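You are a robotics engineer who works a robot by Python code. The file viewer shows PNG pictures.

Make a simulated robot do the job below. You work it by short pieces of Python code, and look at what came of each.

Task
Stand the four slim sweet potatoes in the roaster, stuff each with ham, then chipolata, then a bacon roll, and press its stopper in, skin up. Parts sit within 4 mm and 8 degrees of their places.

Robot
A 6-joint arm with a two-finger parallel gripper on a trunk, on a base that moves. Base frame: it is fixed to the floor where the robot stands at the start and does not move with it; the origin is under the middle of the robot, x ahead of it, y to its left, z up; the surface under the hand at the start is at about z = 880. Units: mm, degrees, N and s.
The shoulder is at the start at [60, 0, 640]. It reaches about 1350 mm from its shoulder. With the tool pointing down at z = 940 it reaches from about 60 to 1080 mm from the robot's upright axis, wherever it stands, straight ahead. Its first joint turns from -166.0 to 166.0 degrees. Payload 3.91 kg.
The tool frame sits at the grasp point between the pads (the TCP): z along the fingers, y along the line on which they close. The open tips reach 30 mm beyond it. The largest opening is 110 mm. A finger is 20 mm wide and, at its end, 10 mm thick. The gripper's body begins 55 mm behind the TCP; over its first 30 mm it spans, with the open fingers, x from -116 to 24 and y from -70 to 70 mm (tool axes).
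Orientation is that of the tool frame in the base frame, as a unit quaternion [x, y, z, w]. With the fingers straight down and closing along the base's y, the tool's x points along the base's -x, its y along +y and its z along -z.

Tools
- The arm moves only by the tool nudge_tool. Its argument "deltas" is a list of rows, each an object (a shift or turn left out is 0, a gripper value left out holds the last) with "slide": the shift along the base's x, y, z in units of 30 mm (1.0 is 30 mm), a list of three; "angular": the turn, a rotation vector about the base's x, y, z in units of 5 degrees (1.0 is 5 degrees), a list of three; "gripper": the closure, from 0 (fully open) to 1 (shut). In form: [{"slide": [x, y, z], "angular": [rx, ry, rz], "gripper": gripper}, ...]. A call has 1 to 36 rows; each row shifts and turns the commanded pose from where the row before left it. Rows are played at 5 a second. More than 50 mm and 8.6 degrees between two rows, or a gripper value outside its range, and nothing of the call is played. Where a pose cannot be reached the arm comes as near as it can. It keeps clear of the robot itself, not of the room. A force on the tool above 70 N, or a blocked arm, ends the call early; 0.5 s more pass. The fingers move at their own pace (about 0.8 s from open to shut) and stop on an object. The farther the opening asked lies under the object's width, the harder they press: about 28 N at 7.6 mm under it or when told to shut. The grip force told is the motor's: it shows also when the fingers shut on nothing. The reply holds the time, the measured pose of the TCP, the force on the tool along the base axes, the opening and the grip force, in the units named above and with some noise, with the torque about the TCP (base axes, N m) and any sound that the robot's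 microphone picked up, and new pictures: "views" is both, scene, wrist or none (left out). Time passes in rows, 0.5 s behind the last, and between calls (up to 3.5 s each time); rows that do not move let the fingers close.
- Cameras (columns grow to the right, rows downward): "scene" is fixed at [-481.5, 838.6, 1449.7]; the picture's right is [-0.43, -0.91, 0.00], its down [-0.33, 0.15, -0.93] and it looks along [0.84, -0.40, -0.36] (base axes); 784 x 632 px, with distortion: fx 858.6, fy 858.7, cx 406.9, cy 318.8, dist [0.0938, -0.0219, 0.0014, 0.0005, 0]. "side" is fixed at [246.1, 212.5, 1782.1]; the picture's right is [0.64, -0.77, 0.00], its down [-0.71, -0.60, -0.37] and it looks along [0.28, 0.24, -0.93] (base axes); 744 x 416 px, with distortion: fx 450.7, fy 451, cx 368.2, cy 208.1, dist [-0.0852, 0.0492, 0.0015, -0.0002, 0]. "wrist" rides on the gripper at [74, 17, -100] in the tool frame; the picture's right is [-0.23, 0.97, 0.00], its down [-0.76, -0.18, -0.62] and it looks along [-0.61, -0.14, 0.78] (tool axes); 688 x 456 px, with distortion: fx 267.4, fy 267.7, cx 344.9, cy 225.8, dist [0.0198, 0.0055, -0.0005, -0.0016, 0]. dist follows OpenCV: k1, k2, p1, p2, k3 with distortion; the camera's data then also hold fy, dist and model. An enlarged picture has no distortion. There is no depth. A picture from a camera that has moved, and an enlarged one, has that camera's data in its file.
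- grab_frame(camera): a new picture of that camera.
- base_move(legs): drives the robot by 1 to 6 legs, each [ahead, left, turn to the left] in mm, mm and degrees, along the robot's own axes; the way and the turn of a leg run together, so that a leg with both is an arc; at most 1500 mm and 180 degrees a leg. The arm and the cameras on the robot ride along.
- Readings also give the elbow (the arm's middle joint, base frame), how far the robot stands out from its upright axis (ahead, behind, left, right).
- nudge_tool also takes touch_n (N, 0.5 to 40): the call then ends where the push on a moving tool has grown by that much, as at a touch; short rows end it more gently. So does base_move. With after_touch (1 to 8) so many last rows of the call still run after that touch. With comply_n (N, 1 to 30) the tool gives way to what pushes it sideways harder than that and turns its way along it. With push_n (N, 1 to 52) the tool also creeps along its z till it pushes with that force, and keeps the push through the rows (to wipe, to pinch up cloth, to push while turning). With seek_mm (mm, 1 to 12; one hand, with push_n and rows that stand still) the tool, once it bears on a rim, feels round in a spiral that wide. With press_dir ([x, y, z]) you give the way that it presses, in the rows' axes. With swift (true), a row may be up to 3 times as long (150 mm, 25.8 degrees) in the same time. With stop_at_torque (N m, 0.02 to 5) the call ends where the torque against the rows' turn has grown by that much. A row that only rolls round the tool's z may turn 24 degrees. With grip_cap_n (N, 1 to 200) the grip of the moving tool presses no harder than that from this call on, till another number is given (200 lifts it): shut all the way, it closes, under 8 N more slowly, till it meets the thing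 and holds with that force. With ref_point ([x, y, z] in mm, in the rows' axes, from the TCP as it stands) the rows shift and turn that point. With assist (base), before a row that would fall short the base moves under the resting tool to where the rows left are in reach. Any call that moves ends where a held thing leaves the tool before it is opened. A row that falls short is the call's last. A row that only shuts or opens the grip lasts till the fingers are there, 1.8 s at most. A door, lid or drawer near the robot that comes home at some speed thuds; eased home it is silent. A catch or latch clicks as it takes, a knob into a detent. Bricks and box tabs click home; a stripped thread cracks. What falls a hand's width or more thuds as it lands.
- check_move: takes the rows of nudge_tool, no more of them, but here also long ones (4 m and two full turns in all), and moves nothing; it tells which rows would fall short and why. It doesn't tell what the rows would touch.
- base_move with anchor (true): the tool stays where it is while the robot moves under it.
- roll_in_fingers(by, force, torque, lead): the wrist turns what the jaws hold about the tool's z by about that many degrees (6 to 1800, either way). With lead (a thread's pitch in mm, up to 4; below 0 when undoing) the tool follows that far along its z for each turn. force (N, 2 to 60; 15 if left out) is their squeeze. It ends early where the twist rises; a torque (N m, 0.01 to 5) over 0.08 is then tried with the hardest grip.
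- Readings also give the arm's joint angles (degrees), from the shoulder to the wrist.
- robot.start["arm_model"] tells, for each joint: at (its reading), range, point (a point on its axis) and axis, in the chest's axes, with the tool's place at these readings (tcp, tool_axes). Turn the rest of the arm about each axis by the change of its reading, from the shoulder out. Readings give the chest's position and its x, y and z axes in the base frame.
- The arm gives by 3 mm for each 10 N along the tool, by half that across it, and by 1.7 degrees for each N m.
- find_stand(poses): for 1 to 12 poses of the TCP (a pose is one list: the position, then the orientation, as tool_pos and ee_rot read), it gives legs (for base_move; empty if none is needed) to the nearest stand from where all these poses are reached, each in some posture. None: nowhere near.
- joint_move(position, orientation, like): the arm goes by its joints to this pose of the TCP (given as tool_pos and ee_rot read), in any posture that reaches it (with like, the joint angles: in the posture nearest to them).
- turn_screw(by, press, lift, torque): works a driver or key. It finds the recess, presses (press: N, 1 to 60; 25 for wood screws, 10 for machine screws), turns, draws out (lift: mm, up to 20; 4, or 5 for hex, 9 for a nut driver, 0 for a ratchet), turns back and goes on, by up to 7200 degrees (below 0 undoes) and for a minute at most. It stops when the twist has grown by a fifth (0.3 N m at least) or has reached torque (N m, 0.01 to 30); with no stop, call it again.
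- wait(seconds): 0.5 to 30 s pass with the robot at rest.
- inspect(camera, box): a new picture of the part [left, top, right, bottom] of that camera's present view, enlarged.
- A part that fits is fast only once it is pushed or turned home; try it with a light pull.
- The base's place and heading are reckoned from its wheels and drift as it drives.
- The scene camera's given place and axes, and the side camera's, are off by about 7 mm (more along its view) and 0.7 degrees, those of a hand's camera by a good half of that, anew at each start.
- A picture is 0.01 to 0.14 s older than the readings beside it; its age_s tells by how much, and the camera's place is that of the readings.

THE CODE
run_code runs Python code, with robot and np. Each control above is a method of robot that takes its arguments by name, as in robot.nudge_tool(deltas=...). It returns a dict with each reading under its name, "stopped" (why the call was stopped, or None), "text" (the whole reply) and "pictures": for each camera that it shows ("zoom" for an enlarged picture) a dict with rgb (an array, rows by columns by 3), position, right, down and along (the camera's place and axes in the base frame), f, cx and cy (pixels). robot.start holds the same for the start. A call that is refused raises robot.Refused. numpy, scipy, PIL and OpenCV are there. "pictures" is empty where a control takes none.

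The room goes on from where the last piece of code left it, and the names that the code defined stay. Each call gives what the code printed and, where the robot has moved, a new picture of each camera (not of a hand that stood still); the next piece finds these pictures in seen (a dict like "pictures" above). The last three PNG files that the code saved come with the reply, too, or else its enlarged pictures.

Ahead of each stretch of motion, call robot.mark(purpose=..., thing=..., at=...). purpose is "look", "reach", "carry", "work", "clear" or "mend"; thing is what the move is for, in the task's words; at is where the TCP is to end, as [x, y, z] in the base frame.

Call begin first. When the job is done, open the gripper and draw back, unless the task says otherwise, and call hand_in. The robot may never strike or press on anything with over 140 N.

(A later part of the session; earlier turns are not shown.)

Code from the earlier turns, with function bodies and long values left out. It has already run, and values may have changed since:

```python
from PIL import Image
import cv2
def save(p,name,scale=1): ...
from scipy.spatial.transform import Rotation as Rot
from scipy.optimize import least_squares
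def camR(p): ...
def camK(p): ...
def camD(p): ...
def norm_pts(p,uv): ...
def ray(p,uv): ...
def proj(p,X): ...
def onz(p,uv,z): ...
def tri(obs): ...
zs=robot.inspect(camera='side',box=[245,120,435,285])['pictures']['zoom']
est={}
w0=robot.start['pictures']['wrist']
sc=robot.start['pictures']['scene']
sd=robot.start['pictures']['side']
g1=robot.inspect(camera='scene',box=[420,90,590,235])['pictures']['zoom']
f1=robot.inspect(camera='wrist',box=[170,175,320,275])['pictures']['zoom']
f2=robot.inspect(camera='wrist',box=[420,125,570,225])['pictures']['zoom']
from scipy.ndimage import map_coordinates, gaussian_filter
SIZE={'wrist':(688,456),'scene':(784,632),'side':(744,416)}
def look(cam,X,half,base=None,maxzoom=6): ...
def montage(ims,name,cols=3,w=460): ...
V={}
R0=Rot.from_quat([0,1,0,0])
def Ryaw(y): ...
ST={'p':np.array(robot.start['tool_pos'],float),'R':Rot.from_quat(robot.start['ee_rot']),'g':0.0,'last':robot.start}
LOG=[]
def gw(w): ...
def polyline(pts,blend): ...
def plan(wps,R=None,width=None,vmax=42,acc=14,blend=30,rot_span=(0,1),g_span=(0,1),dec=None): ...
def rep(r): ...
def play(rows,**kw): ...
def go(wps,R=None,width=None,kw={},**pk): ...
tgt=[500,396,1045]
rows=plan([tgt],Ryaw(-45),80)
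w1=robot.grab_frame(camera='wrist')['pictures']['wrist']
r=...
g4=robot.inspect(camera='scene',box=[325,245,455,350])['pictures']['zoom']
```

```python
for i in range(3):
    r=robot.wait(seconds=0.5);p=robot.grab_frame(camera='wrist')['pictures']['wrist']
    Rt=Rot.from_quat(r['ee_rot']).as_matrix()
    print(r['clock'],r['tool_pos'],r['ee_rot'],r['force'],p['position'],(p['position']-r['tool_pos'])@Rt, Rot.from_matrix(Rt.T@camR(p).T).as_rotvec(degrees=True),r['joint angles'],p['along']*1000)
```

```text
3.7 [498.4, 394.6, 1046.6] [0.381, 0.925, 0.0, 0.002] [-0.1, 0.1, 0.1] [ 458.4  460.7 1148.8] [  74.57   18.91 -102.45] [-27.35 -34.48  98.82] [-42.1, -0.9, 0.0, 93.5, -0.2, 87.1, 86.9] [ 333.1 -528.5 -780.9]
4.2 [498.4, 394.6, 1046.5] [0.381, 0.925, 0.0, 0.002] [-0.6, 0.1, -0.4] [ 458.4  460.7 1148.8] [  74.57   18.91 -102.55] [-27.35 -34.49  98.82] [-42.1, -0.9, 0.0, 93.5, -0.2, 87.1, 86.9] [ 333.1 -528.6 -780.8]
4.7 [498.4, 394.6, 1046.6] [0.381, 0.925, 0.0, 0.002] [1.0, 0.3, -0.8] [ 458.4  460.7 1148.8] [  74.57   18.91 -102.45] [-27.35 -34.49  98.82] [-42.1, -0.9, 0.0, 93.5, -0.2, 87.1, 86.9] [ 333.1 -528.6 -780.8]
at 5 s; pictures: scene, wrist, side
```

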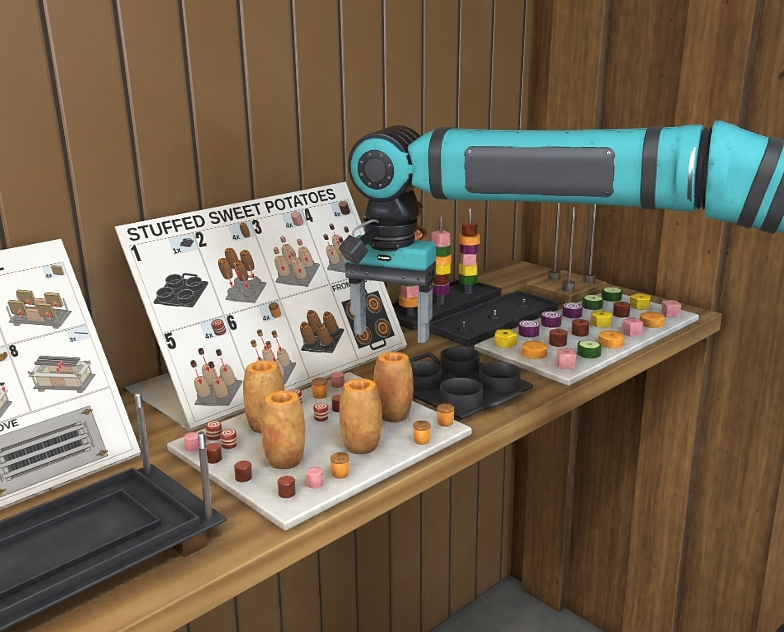

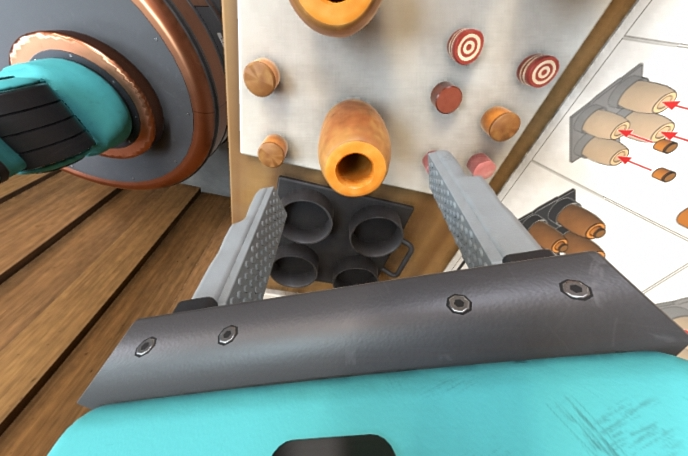

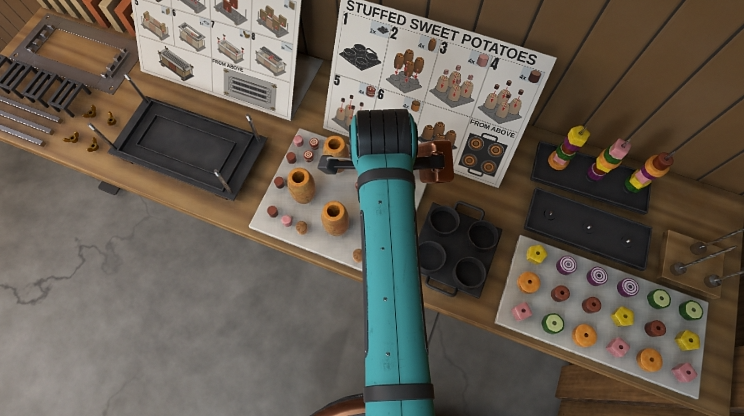

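```python
ST['last']=r
r1=r
w1=robot.grab_frame(camera='wrist')['pictures']['wrist']
old=V['w1']
V['w1']={k:look('wrist',est[k]+[-7,3,4],42 if k[0] in 'KP' else 22,base=w1) for k in ('K1','K2','K3','K4','P4','H3','S2','S3','S4','B3','B4','C4')}
V['w1']['fL']=old['fL'];V['w1']['fR']=old['fR']
g4=robot.inspect(camera='scene',box=[325,245,455,350])['pictures']['zoom']
Rm0=Rot.from_rotvec([-27.43,-34.51,98.7],degrees=True).as_matrix()  # columns: cam axes in tool frame
tm0=np.array([74,17,-100.])
def toolcam(p,Rm,tm):
    q=dict(p);q['position']=tm;q['right'],q['down'],q['along']=Rm.T;return q
FO=[(V['w0']['fL'],-1,109.9,(353,77),(421,200)),(V['w0']['fR'],1,109.9,(188,99),(183,252)),(V['w1']['fL'],-1,80.1,(294,40),(340,138)),(V['w1']['fR'],1,80.1,(176,45),(180,166))]
def res(x):
    Rm=Rot.from_rotvec(x[3:6],degrees=True).as_matrix()@Rm0;o=[]
    for p,s,w,a,b in FO:
        uv=proj(toolcam(p,Rm,tm0+x[:3]),[[x[6],s*(w/2+x[7]),30],[-x[6],s*(w/2+x[7]),30]]);o+=list((uv-[a,b]).ravel())
    return np.r_[o,x[3:6]/0.3,x[:3]/3]
s=least_squares(res,np.r_[np.zeros(6),10,0]);print(s.x,s.fun)
sA=robot.inspect(camera='wrist',box=[120,300,255,390])['pictures']['zoom']
sB=robot.inspect(camera='wrist',box=[435,245,600,355])['pictures']['zoom']
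tA=robot.inspect(camera='wrist',box=[215,178,330,254])['pictures']['zoom']
tB=robot.inspect(camera='wrist',box=[395,143,510,219])['pictures']['zoom']
montage([sA,sB,tA,tB],'a.png',2,688);save(g4,'b.png',2);save(g1,'c.png',2)
```

```text
[-2.15 -3.61  5.54  0.12 -0.12  0.16  9.61  0.26] [ 0.78 -0.61 -0.45  0.86 -0.09 -1.01 -0.24  1.85  0.09 -0.33 -0.6   0.25 -0.33  1.83  0.76 -3.15  0.4  -0.39  0.55 -0.72 -1.2   1.85]
at 5 s; pictures: a.png, b.png, c.png
```

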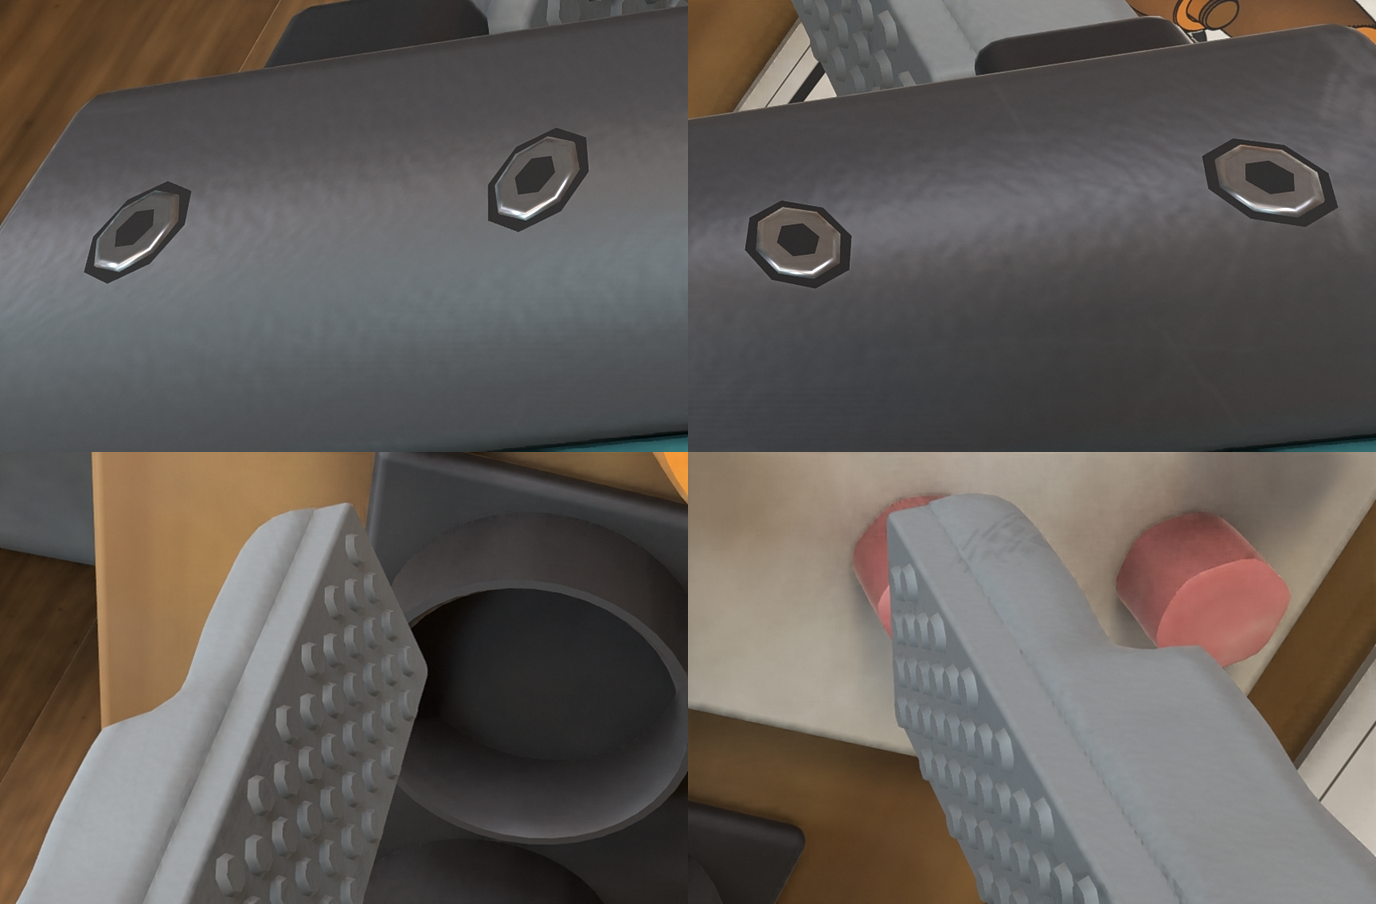

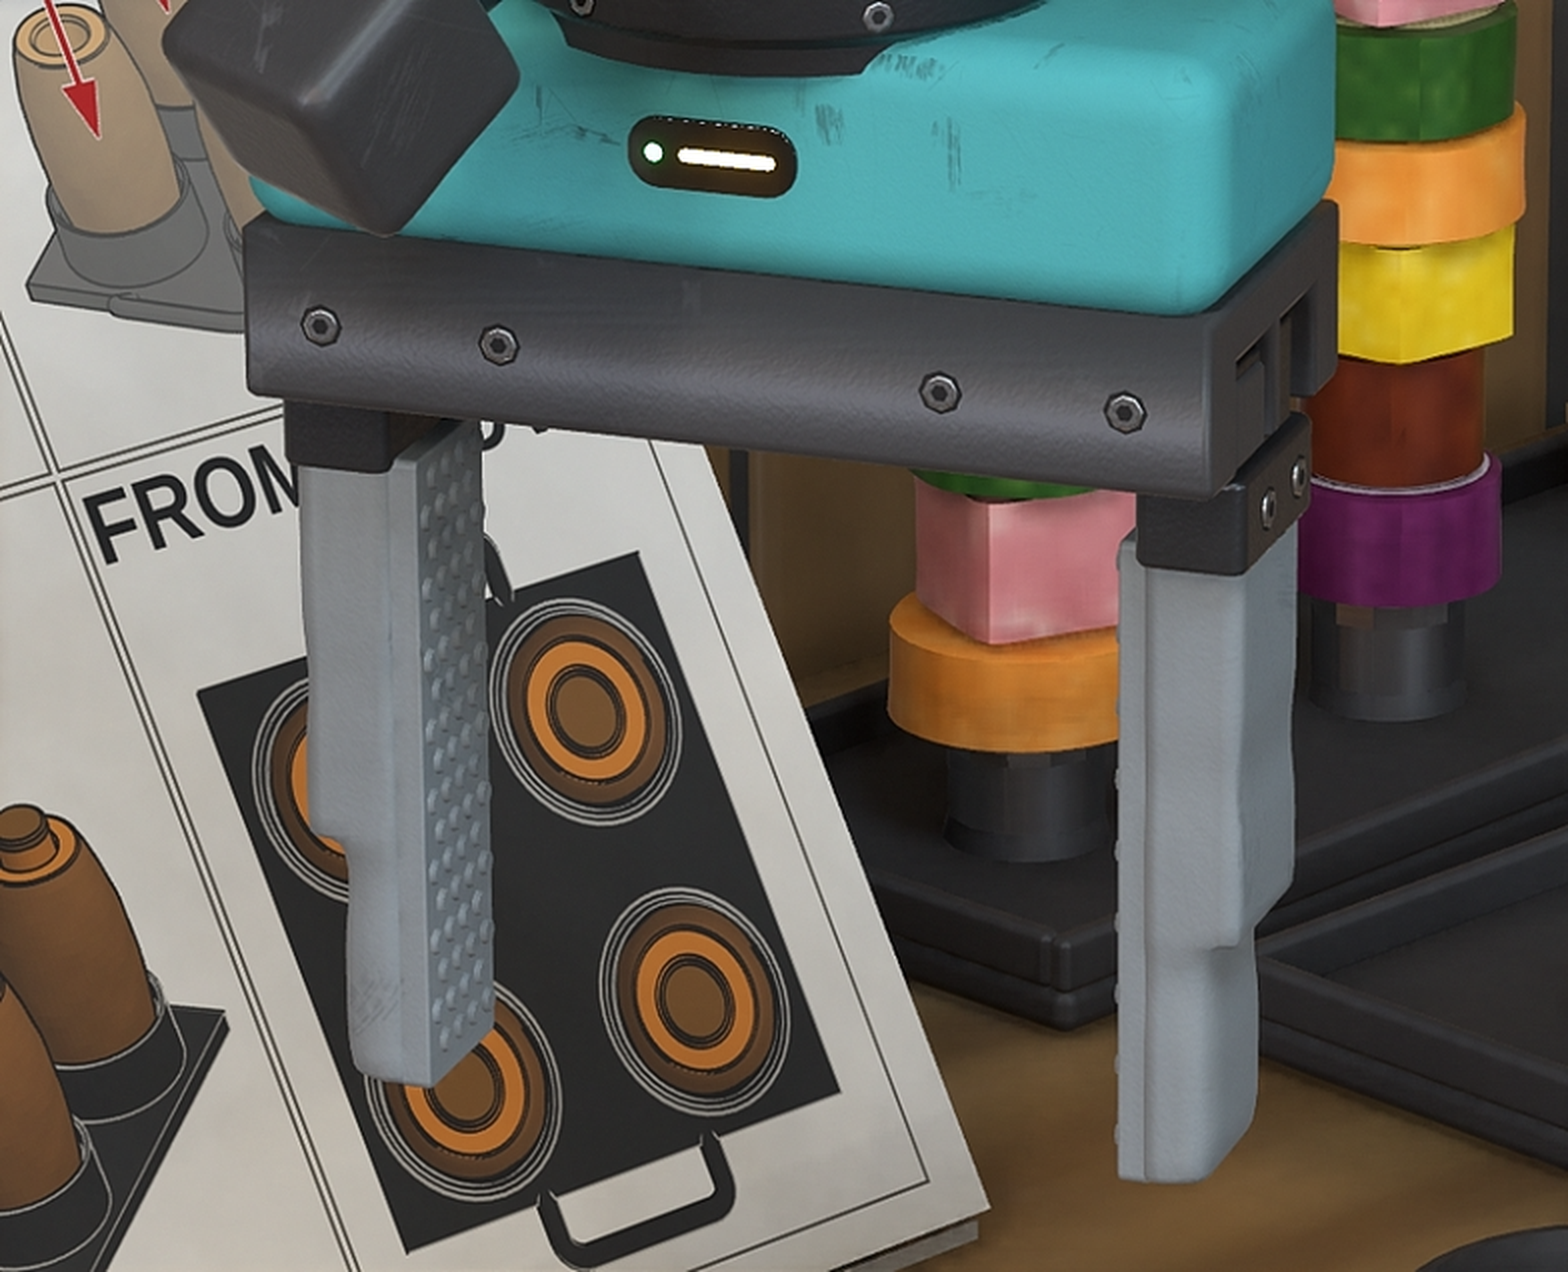

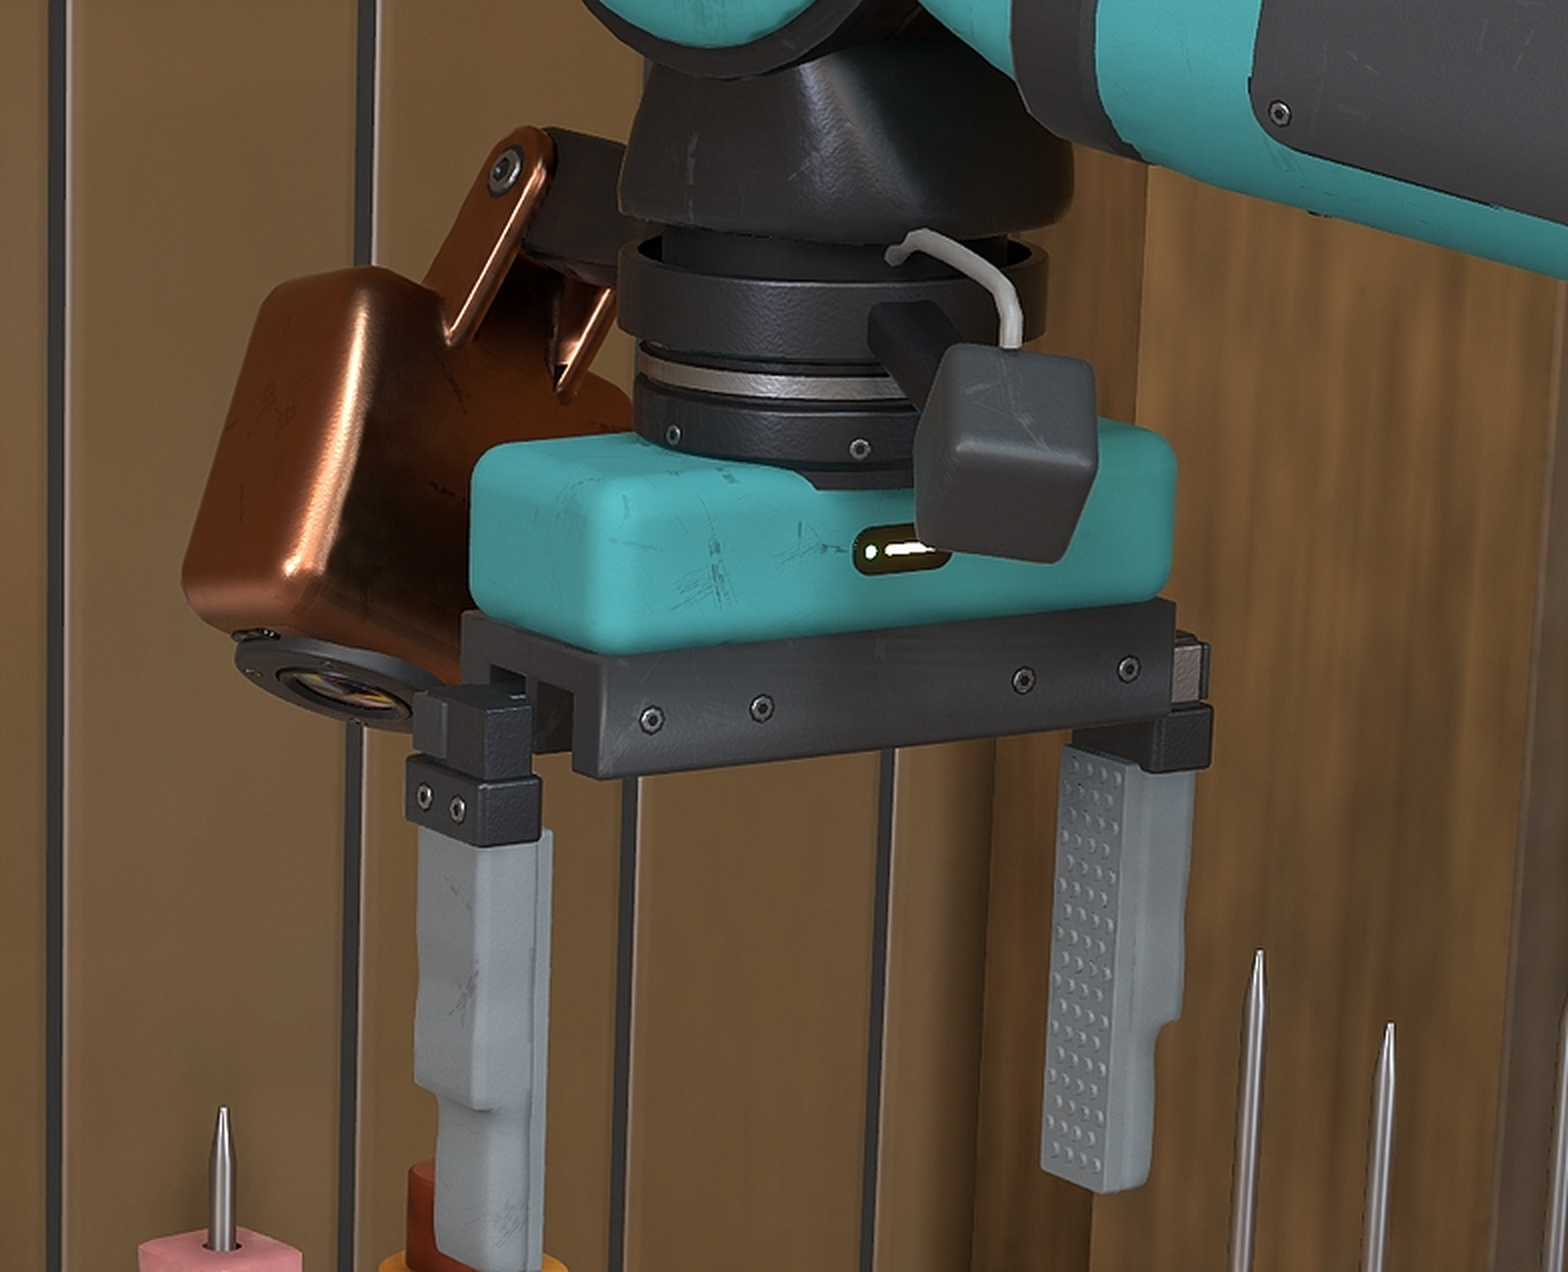

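```python
def sample(p,X,sig=0.7):
    key=('blur',sig)
    if key not in p: p[key]=gaussian_filter(np.sqrt(p['rgb'].astype(np.float32)/255)*255,(sig,sig,0))
    sh=X.shape[:-1];c=(X.reshape(-1,3)-p['position'])@camR(p).T
    if 'dist' in p: uv=proj(p,X.reshape(-1,3))
    else: uv=c[:,:2]/c[:,2:]*p['f']+[p['cx'],p['cy']]
    o=np.stack([map_coordinates(p[key][...,k],[uv[:,1],uv[:,0]],order=1,mode='nearest') for k in range(3)],-1)
    return o.reshape(*sh,3)
def topview(p,C,half,ppm):
    g=np.arange(-half*ppm,half*ppm+1)/ppm
    X=np.stack([C[0]+g[None,:]+0*g[:,None],C[1]-g[:,None]+0*g[None,:],C[2]+0*g[:,None]+0*g[None,:]],-1)
    return sample(p,X,0.5)
def fitcirc(p,C,rr,search=5,arc=None,win=0.7,fixr=None,cap=25):
    C=np.array(C,float);ppm=5;half=int(np.ceil(rr[1]+search+2))
    T=gaussian_filter(topview(p,C,half,ppm),(1.2,1.2,0));gy,gx=np.gradient(T,axis=(0,1));gx*=ppm;gy*=-ppm
    a=np.radians(np.arange(0,360,3.)) if arc is None else np.radians(np.concatenate([np.arange(u,v,3.) for u,v in arc]))
    ca,sa=np.cos(a),np.sin(a);best=(-1,);n=int(search*ppm);o=half*ppm
    G=[np.minimum(np.linalg.norm(gx*c+gy*s,axis=-1),cap) for c,s in zip(ca,sa)]
    for r in np.arange(rr[0],rr[1]+1e-6,0.2):
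        S=0
        for g,c,s in zip(G,ca,sa):
            i,j=o-int(round(r*s*ppm)),o+int(round(r*c*ppm));S=S+g[i-n:i+n+1,j-n:j+n+1]
        i,j=np.unravel_index(S.argmax(),S.shape)
        if S[i,j]>best[0]: best=(S[i,j],C[0]+(j-n)/ppm,C[1]-(i-n)/ppm,r)
    x=np.array(best[1:])
    for it in range(2):
        d=np.arange(-win-.3,win+.31,0.05);rad=x[2]+d
        X=np.stack([x[0]+ca[:,None]*rad,x[1]+sa[:,None]*rad,C[2]+0*ca[:,None]*rad],-1)
        g=np.linalg.norm(np.gradient(gaussian_filter(sample(p,X),(0.5,2,0)),axis=1),axis=-1)[:,6:-6]/0.05
        k=g.argmax(1);gm=g.max(1);ok=(k>0)&(k<g.shape[1]-1)
        E=X[np.arange(len(a)),k+6][ok];w=np.minimum(gm[ok]/np.median(gm),1)
        s=least_squares(lambda y:np.r_[w*(np.hypot(E[:,0]-y[0],E[:,1]-y[1])-(fixr or y[2])),1e-3*(y[2]-(fixr or x[2]))],x,loss='cauchy',f_scale=0.12);x=s.x
        if fixr: x[2]=fixr
    Cc=np.r_[x[:2],C[2]];h=int(x[2]+5);pp=max(3,int(120/h));T=(topview(p,Cc,h,pp)**2/255)
    T=np.ascontiguousarray(np.clip(T*(min(2.5,200/np.percentile(T,90))),0,255).astype(np.uint8))
    for t in np.radians(np.arange(0,360,10)): cv2.circle(T,(int(round((h+x[2]*np.cos(t))*pp*16)),int(round((h-x[2]*np.sin(t))*pp*16))),12,(0,255,255),-1,cv2.LINE_AA,4)
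    cv2.circle(T,(h*pp,h*pp),1,(0,255,0),-1)
    return {'C':Cc,'r':x[2],'uv':proj(p,Cc)[0],'mad':np.median(abs(s.fun)),'n':ok.sum(),'img':T,'p':p}
def lab(f,t):
    T=f['img'].copy();cv2.putText(T,t,(2,14),0,0.5,(0,0,255),2);return T
RR={'P':(18.5,22.5),'K':(30.5,34),'S':(11,13.5),'C':(9.5,12),'H':(9.5,12),'B':(7.2,9)}
FIT={}
for vn,off in (('side',[0,0,0]),('scene',[0,0,0]),('w0',[-9,4,0]),('w1',[-5,2,3])):
    ims=[]
    for k,p in V[vn].items():
        if k[0]=='f' or p is None: continue
        f=fitcirc(p,est[k]+off,RR[k[0]],search=7 if vn[0]=='w' else 5,cap=6 if k[0]=='K' else 15);FIT[vn,k]=f;ims.append(lab(f,vn+k))
        print(vn,k,f['C'],round(f['r'],2),round(f['mad'],2),f['n'])
    if vn=='w0': keep=ims;continue
    if vn=='w1': ims=keep+ims
    montage(ims,vn+'.png',6,240)
```

```text
side P1 [556.66 564.06 974.48] 20.43 0.06 120
side P2 [455.04 569.1  975.38] 20.38 0.05 94
side P3 [445.62 467.52 975.4 ] 20.41 0.06 112
side P4 [506.87 391.28 974.89] 20.24 0.05 103
side H1 [541.6  667.76 901.73] 9.96 0.13 114
side H2 [385.41 553.31 903.08] 10.0 0.14 111
side H3 [635.55 426.91 902.12] 10.05 0.12 108
side C1 [499.42 649.6  902.95] 10.47 0.05 119
side C2 [438.91 627.15 903.38] 10.45 0.04 120
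side C3 [381.11 590.98 903.54] 9.95 0.09 105
side B1 [559.4  635.21 901.98] 7.95 0.09 120
side B2 [527.85 623.03 902.35] 7.94 0.06 120
side B3 [605.76 505.02 903.6 ] 7.91 0.07 120
side B4 [545.29 486.63 903.2 ] 7.94 0.05 120
side S1 [393.2  516.03 910.26] 12.05 0.07 119
side S2 [423.61 387.18 910.56] 12.0 0.05 118
side S3 [453.87 335.23 910.33] 12.01 0.06 120
side S4 [612.36 462.83 909.06] 12.19 0.1 120
side K1 [598.89 300.86 901.6 ] 31.72 0.04 118
side K2 [521.95 272.78 902.17] 30.39 0.17 84
side K3 [541.55 194.12 902.09] 31.72 0.03 116
side K4 [623.73 218.9  901.62] 31.74 0.04 118
side H4 [594.59 405.35 902.5 ] 9.99 0.1 117
side C4 [559.57 454.25 903.  ] 9.98 0.07 111
scene P1 [557.15 565.39 974.48] 20.05 0.05 109
scene P2 [454.2  570.49 975.38] 19.94 0.1 111
scene P3 [446.61 469.29 975.4 ] 19.97 0.07 119
scene P4 [509.81 393.62 974.89] 20.08 0.06 113
scene H1 [542.63 667.53 901.73] 10.17 0.11 105
scene H2 [387.15 553.96 903.08] 10.01 0.13 120
scene H3 [639.07 429.05 902.12] 10.12 0.15 116
scene C1 [498.98 650.51 902.95] 10.63 0.1 109
scene C2 [438.37 628.04 903.38] 10.45 0.1 116
scene C3 [382.39 590.96 903.54] 9.62 0.03 111
scene B1 [561.24 635.13 901.98] 7.88 0.07 120
scene B2 [529.6  623.01 902.35] 7.87 0.07 120
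scene B3 [608.85 504.97 903.6 ] 6.98 0.1 74
scene B4 [547.84 488.12 903.2 ] 7.85 0.06 120
scene S1 [393.43 518.5  910.26] 11.71 0.06 116
scene S2 [425.33 390.67 910.56] 11.72 0.08 117
scene S3 [456.56 338.88 910.33] 11.76 0.05 107
scene S4 [613.79 466.1  909.06] 11.7 0.06 104
scene K1 [604.12 302.7  901.6 ] 30.72 0.1 97
scene K2 [522.2  279.42 902.17] 30.53 0.08 99
scene K3 [548.39 197.48 902.09] 30.61 0.09 89
scene K4 [629.6  222.1  901.62] 31.56 0.08 111
scene H4 [595.24 410.96 902.5 ] 9.48 0.13 80
scene C4 [562.66 455.49 903.  ] 9.64 0.04 96
w0 K1 [597.36 308.27 901.6 ] 32.56 0.03 119
w0 K3 [538.89 198.47 902.09] 30.65 0.01 115
w0 K4 [622.94 224.1  901.62] 32.52 0.0 118
w0 H3 [634.94 438.43 902.12] 10.31 0.13 119
w0 H4 [593.1 415.9 902.5] 10.31 0.15 120
w0 S4 [611.78 475.44 909.06] 12.11 0.02 114
w1 K1 [602.48 298.86 904.6 ] 30.82 0.16 94
w1 K2 [520.38 274.12 905.17] 30.7 0.03 105
w1 K3 [545.74 190.3  905.09] 32.47 0.05 112
w1 K4 [628.15 215.24 904.62] 30.92 0.14 100
w1 P4 [509.8  390.59 977.89] 21.46 0.21 68
w1 H3 [630.58 431.35 905.12] 10.07 0.09 103
w1 S2 [425.32 389.64 913.56] 12.33 0.06 119
w1 S3 [456.32 335.78 913.33] 12.09 0.03 107
w1 S4 [605.49 466.54 912.06] 10.66 0.06 103
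w1 B3 [606.19 507.86 906.6 ] 9.22 0.13 88
w1 B4 [549.18 491.89 906.2 ] 7.15 0.09 96
w1 C4 [557.1  457.51 906.  ] 10.07 0.03 110
at 5 s; pictures: side.png, scene.png, w1.png
```

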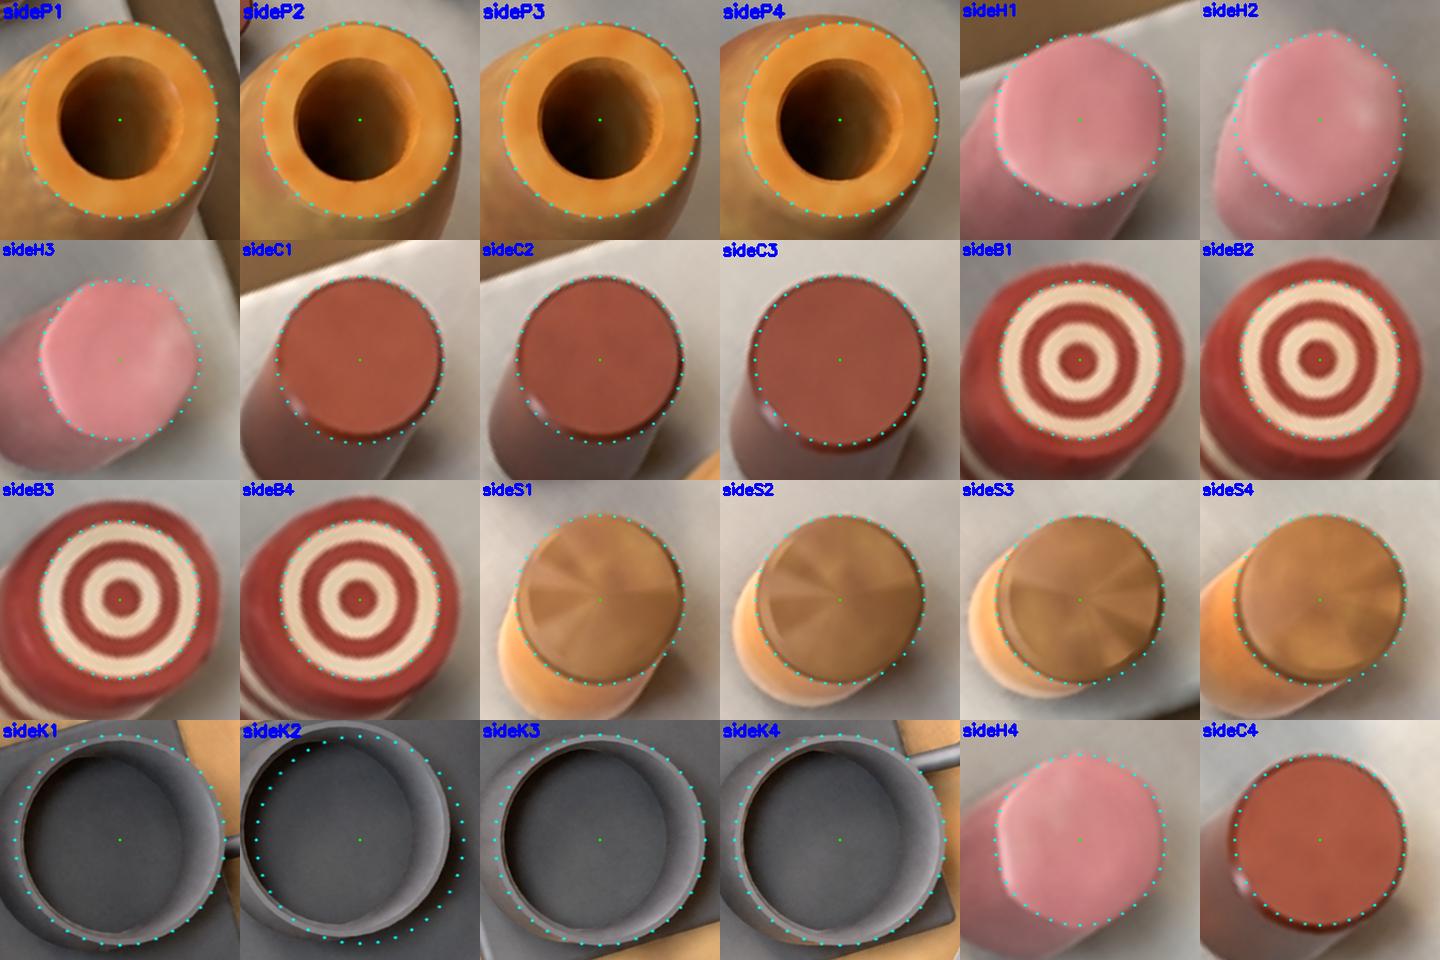

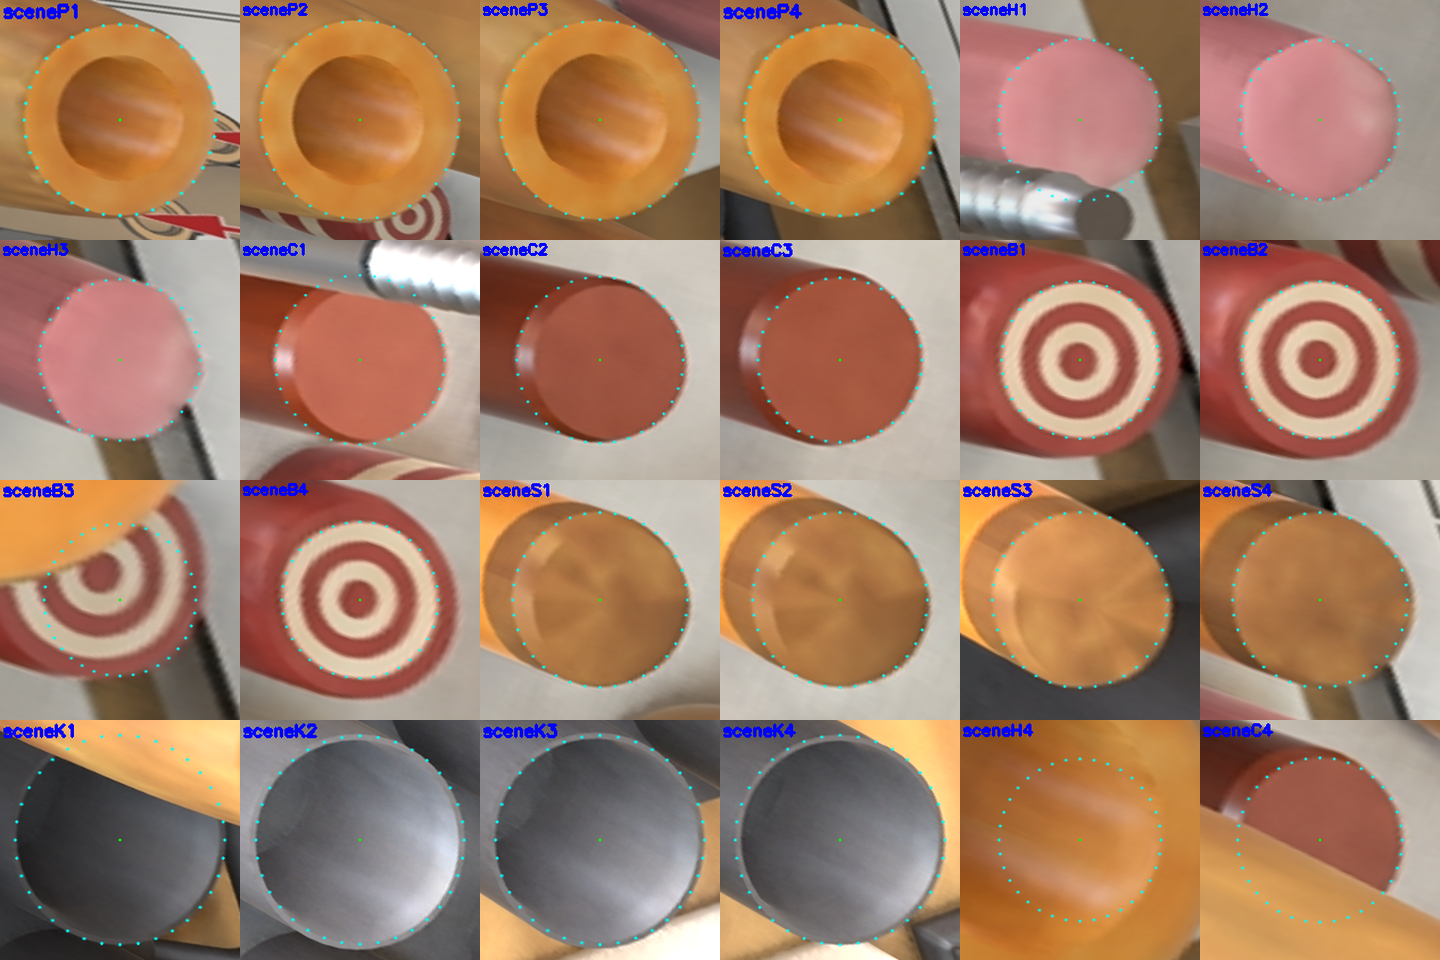

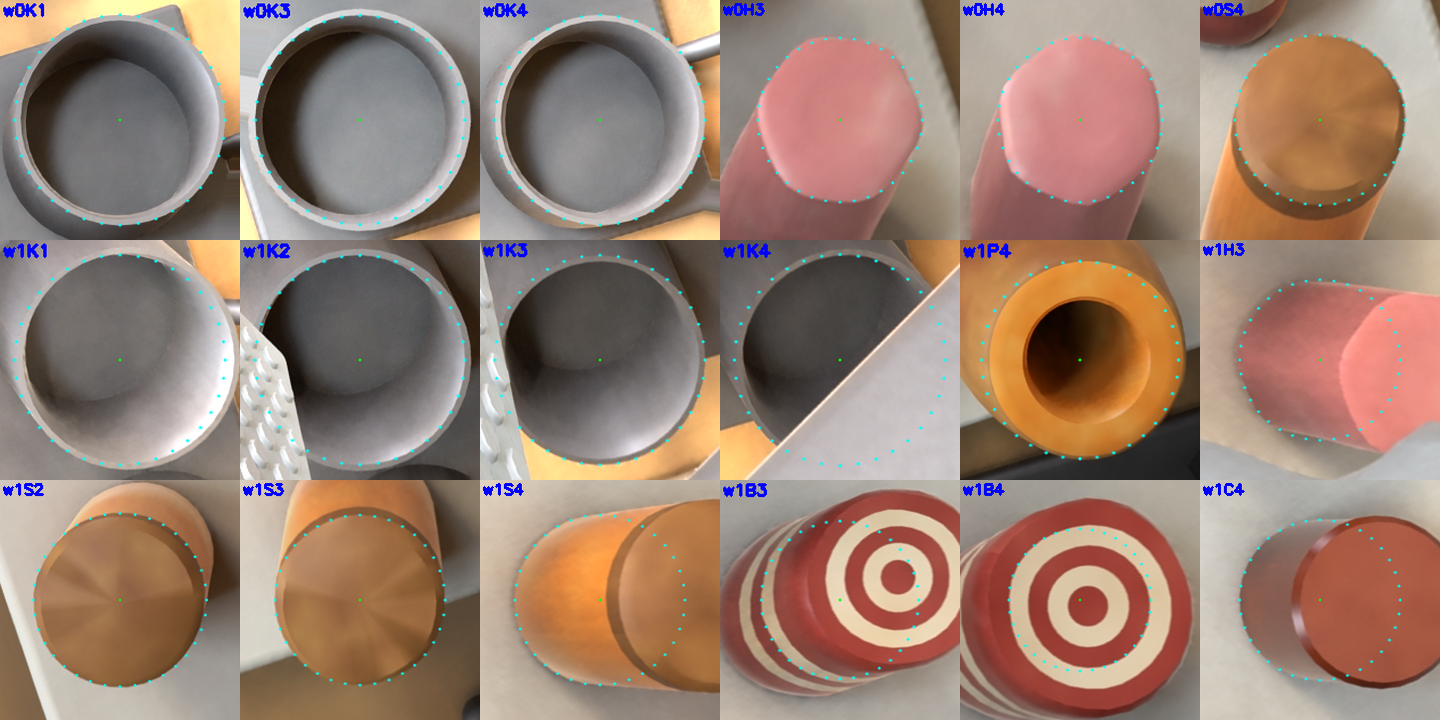

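```python
POSE={'w0':robot.start,'w1':r1}
def setcam(p,pos,Rc):  # Rc columns = camera axes in base
    q=dict(p);q['position']=np.array(pos);q['right'],q['down'],q['along']=Rc.T;return q
def rv(v): return Rot.from_rotvec(v,degrees=True).as_matrix()
def h2(u,v): return ((u+.5)/2-.5,(v+.5)/2-.5)
# observations of hand features: (camera kind, pose name, pic, feature, width, uv, sigma px)
HO=[]
for p,s_,w,a,b in FO[:2]: HO+=[('wrist','w0',p,('tip',1,s_),w,a,1.5),('wrist','w0',p,('tip',-1,s_),w,b,2.5)]
HO+=[('wrist','w1',tA,('tip',1,-1),80.1,(349,503-452),2),('wrist','w1',tA,('tip',-1,-1),80.1,(428,669-452),3),('wrist','w1',tB,('tip',1,1),80.1,(888-688,514-452),2),('wrist','w1',tB,('tip',-1,1),80.1,(896-688,714-452),5)]
HO+=[('wrist','w1',sA,('scr',1,-1),0,(134,228),1.5),('wrist','w1',sA,('scr',0,-1),0,(535,175),1.5),('wrist','w1',sB,('scr',0,1),0,(798-688,239),1.5),('wrist','w1',sB,('scr',1,1),0,(1269-688,177),1.5)]
HO+=[('scene','w1',g4,f,80.1,h2(*uv),sg) for f,uv,sg in [(('scr',1,1),(320,325),.7),(('scr',0,1),(498,345),.7),(('scr',0,-1),(939,393),.7),(('scr',1,-1),(1125,412),.7),(('tip',1,1),(432,1087),1.2),(('tip',-1,1),(494,1033),1.5),(('tip',1,-1),(1118,1178),1.2)]]
HO+=[('scene','w0',g1,f,109.9,h2(*uv),sg) for f,uv,sg in [(('scr',1,1),(652,720),.7),(('scr',0,1),(762,708),.7),(('scr',0,-1),(1023,680),.7),(('scr',1,-1),(1129,668),.7),(('tip',1,-1),(1102,1193),1.2),(('tip',-1,-1),(1042,1168),1.2)]]
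def mkobs(FITs,keys,sig):
    return [(vn,k,norm_pts(FITs[vn,k]['p'],FITs[vn,k]['uv'])[0],sig(vn,k)) for vn,k in keys]
bad={('side','K2'),('scene','B3'),('scene','H4'),('scene','C1'),('scene','C2'),('scene','K1'),('scene','K3')}|{('w1',k) for k in('K1','K4','P4','H3','S4','B3','B4','C4')}
def bundle(OBS,pose_sig=(1.0,0.12),verbose=True,extra=None):
    names=sorted({o[1] for o in OBS});pn=list(POSE);types=sorted({n[0] for n in names})
    HN=[norm_pts(h[2],h[5])[0] for h in HO];Rsc,Rsd=camR(sc).T,camR(sd).T
    PR={n:Rot.from_quat(POSE[n]['ee_rot']).as_matrix() for n in pn}
    def unpack(x):
        M={'scene':(sc['position']+x[0:3],rv(x[3:6])@Rsc),'side':(sd['position']+x[6:9],rv(x[9:12])@Rsd)}
        M['tm'],M['Rm']=tm0+x[12:15],rv(x[15:18])@Rm0;M['geo']=x[18:24];i=24;M['T']={};M['dT']={}
        for n in pn:
            t,R=POSE[n]['tool_pos']+x[i:i+3],rv(x[i+3:i+6])@PR[n];M['T'][n]=(t,R);M['dT'][n]=x[i:i+6];M[n]=(t+R@M['tm'],R@M['Rm']);i+=6
        M['z']=dict(zip(types,x[i:i+len(types)]));i+=len(types)
        M['X']={n:x[i+3*j:i+3*j+3] for j,n in enumerate(names)};return M
    def res(x,split=False):
        M=unpack(x);o=[];g=M['geo']
        for vn,k,n,sg in OBS:
            c=(M['X'][k]-M[vn][0])@M[vn][1];o.append((c[:2]/c[2]-n)*c[2]/sg)
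        h=[]
        for (kind,pose,p,f,w,uv,sg),n in zip(HO,HN):
            L=np.array([f[1]*g[0],f[2]*(w/2+g[1]),29.8]) if f[0]=='tip' else np.array([g[2],f[2]*g[3+f[1]],g[5]])
            c=(L-M['tm'])@M['Rm'] if kind=='wrist' else (M['T'][pose][0]+M['T'][pose][1]@L-M[kind][0])@M[kind][1]
            h.append((c[:2]/c[2]-n)*p['f']/sg)
        pr=[x[0:3]/7,x[3:6]/.5,x[6:9]/7,x[9:12]/.5,x[12:15]/4,x[15:18]/.35,[(g[0]-9.7)/.3,(g[1]-0.1)/.3]]
        for n in pn: pr+=[M['dT'][n][:3]/pose_sig[0],M['dT'][n][3:]/pose_sig[1]]
        pr.append([(M['X'][n][2]-M['z'][n[0]])/0.15 for n in names])
        if extra: pr.append(extra(M))
        if split: return np.array(o),np.array(h)
        return np.concatenate([np.ravel(o),np.ravel(h)]+[np.ravel(q) for q in pr])
    x0=np.r_[np.zeros(18),9.7,0,22,28,52,-64,np.zeros(6*len(pn)),[np.mean([est[n][2] for n in names if n[0]==t]) for t in types],np.ravel([est[n] for n in names])]
    s=least_squares(res,x0);s=least_squares(res,s.x,loss='soft_l1',f_scale=1.5);M=unpack(s.x);M['x']=s.x
    if verbose:
        sdv=np.sqrt(np.diag(np.linalg.inv(s.jac.T@s.jac)))
        print('cost',s.cost,'\nscene',s.x[:6],'\nside',s.x[6:12],'\nmount',s.x[12:18],sdv[12:18],'\ngeo',M['geo'],'\n',M['dT'],M['z'])
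        o,h=res(s.x,True)
        print('big',[(a[0],a[1],np.round(b,1).tolist()) for a,b in zip(OBS,o) if abs(b).max()>1.7]);print('hand',np.round(h.ravel(),1))
    return M
OBS=mkobs(FIT,[k for k in FIT if k not in bad],lambda vn,k:0.3)
M=bundle(OBS)
RR2={'P':(19.7,20.7),'K':(31.2,32.2),'S':(11.4,12.2),'C':(9.4,10.0),'H':(9.6,10.4),'B':(7.5,8.2)}
ims=[]
for vn in ('side','scene','w0','w1'):
    for k,p in V[vn].items():
        if k[0]=='f' or p is None or (vn,k) in {('scene','H4')}: continue
        f=fitcirc(setcam(p,*M[vn]),M['X'][k],RR2[k[0]],search=1.2,cap=6 if k[0]=='K' else 15,win=0.45);FIT[vn,k]=f
        if vn=='w1' or k[0] in 'KC': ims.append(lab(f,vn+k))
        print(vn,k,(f['C']-M['X'][k])[:2],round(f['r'],2),round(f['mad'],2),f['n'],end=' | ')
montage(ims,'a.png',7,200)
```

```text
cost 14.289656469208007 
scene [ 5.43  1.01  7.86  0.26  0.06 -0.6 ] 
side [ 1.23 -1.67 -4.47  0.13 -0.05 -0.13] 
mount [-1.64 -3.54  4.38  0.1  -0.13  0.17] [0.43 0.12 0.5  0.04 0.13 0.07] 
geo [  9.58   0.63  23.39  25.04  45.65 -63.78] 
 {'w0': array([ 0.07,  0.55, -0.21, -0.03, -0.02,  0.02]), 'w1': array([-0.2 , -0.54,  0.16,  0.01,  0.02,  0.02])} {'B': np.float64(910.9288658733152), 'C': np.float64(910.9667653522168), 'H': np.float64(910.2714563465047), 'K': np.float64(909.2321451989997), 'P': np.float64(981.7146860905035), 'S': np.float64(916.0324297570969)}
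big []
hand [ 0.8 -0.3 -0.3 -0.1 -0.5 -0.5 -0.3  0.2  0.2 -0.1 -0.6  0.1 -0.2  0.3  0.  -0.6 -0.2 -0.1  0.1 -0.2  0.   0.3  0.1  0.1  0.1  0.8  0.1  0.1  0.2 -0.4 -0.4
  0.2 -0.5  0.1 -0.2 -2.3  0.7 -0.2 -0.2 -0.3 -0.1 -0.1  0.4  0.  -0.2  0.6  0.4  0.1 -0.6 -0.2]
side P1 [-0.01 -0.33] 19.89 0.07 78 | side P2 [-0.07 -0.21] 19.94 0.05 86 | side P3 [ 0.04 -0.03] 20.01 0.05 99 | side P4 [-0.06  0.02] 19.95 0.06 118 | side H1 [-0.02  0.02] 9.83 0.12 110 | side H2 [ 0.03 -0.05] 9.89 0.11 100 | side H3 [ 0.1  -0.02] 9.92 0.1 99 | side C1 [0. 0.] 10.34 0.04 119 | side C2 [-0.01 -0.01] 10.32 0.04 114 | side C3 [0.09 0.05] 9.82 0.08 110 | side B1 [ 0.01 -0.02] 7.84 0.09 120 | side B2 [0.01 0.  ] 7.84 0.06 120 | side B3 [-0.   -0.01] 7.82 0.08 120 | side B4 [-0.01  0.04] 7.85 0.05 120 | side S1 [-0.07 -0.17] 11.92 0.08 118 | side S2 [-0.09 -0.16] 11.88 0.06 118 | side S3 [-0.15 -0.04] 11.87 0.06 120 | side S4 [-0.2  -0.27] 12.05 0.09 108 | side K1 [0.07 0.05] 31.31 0.04 118 | side K2 [-0.19 -0.33] 31.3 0.02 109 | side K3 [-0.05  0.03] 31.32 0.03 117 | side K4 [0.06 0.07] 31.33 0.03 118 | side H4 [-0.03  0.03] 9.87 0.09 106 | side C4 [0.19 0.07] 9.72 0.02 66 | scene P1 [ 0.08 -0.08] 19.95 0.07 108 | scene P2 [-0.28 -0.01] 19.88 0.05 115 | scene P3 [-0.19 -0.11] 19.88 0.05 114 | scene P4 [-0.04 -0.04] 19.93 0.06 115 | scene H1 [-0.43  0.38] 9.7 0.12 85 | scene H2 [0.01 0.09] 9.96 0.12 119 | scene H3 [-0.02  0.02] 10.03 0.12 109 | scene C1 [0.09 0.43] 9.57 0.04 104 | scene C2 [-0.13  0.51] 9.59 0.04 112 | scene C3 [-0.21  0.01] 9.58 0.03 111 | scene B1 [-0.07  0.04] 7.81 0.07 120 | scene B2 [-0.   -0.01] 7.82 0.05 120 | scene B3 [ 1.27 -1.37] 8.08 0.07 71 | scene B4 [ 0.06 -0.06] 7.81 0.05 120 | scene S1 [0.01 0.17] 11.67 0.05 112 | scene S2 [ 0.17 -0.1 ] 11.66 0.05 110 | scene S3 [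 0.21 -0.03] 11.69 0.03 96 | scene S4 [0.01 0.05] 11.66 0.05 95 | scene K1 [0.04 0.24] 31.53 0.07 78 | scene K2 [-0.47 -0.34] 31.31 0.02 118 | scene K3 [-0.3   0.04] 31.29 0.04 111 | scene K4 [-0.18  0.12] 31.27 0.04 116 | scene C4 [-0.02 -0.11] 9.51 0.04 93 | w0 K1 [-0.07 -0.08] 31.28 0.02 117 | w0 K3 [-0.06 -0.14] 31.29 0.01 113 | w0 K4 [-0.03 -0.09] 31.28 0.0 117 | w0 H3 [-0.06 -0.01] 9.87 0.12 115 | w0 H4 [0.04 0.02] 9.87 0.14 115 | w0 S4 [0.18 0.22] 11.63 0.02 116 | w1 K1 [-0.16  0.26] 31.3 0.02 112 | w1 K2 [-0.22 -0.33] 31.28 0.01 115 | w1 K3 [0.   0.19] 31.25 0.02 111 | w1 K4 [0.12 0.18] 31.44 0.06 104 | w1 P4 [-0.08 -0.03] 19.95 0.06 110 | w1 H3 [-0.4   0.58] 9.81 0.1 109 | w1 S2 [0.05 0.18] 11.87 0.06 119 | w1 S3 [ 0.06 -0.01] 11.63 0.03 111 | w1 S4 [-0.17  0.28] 11.64 0.03 113 | w1 B3 [-0.44  0.23] 7.82 0.06 120 | w1 B4 [-0.41  0.17] 7.82 0.07 120 | w1 C4 [-0.22  0.08] 9.72 0.05 98 |
at 5 s; pictures: a.png
```

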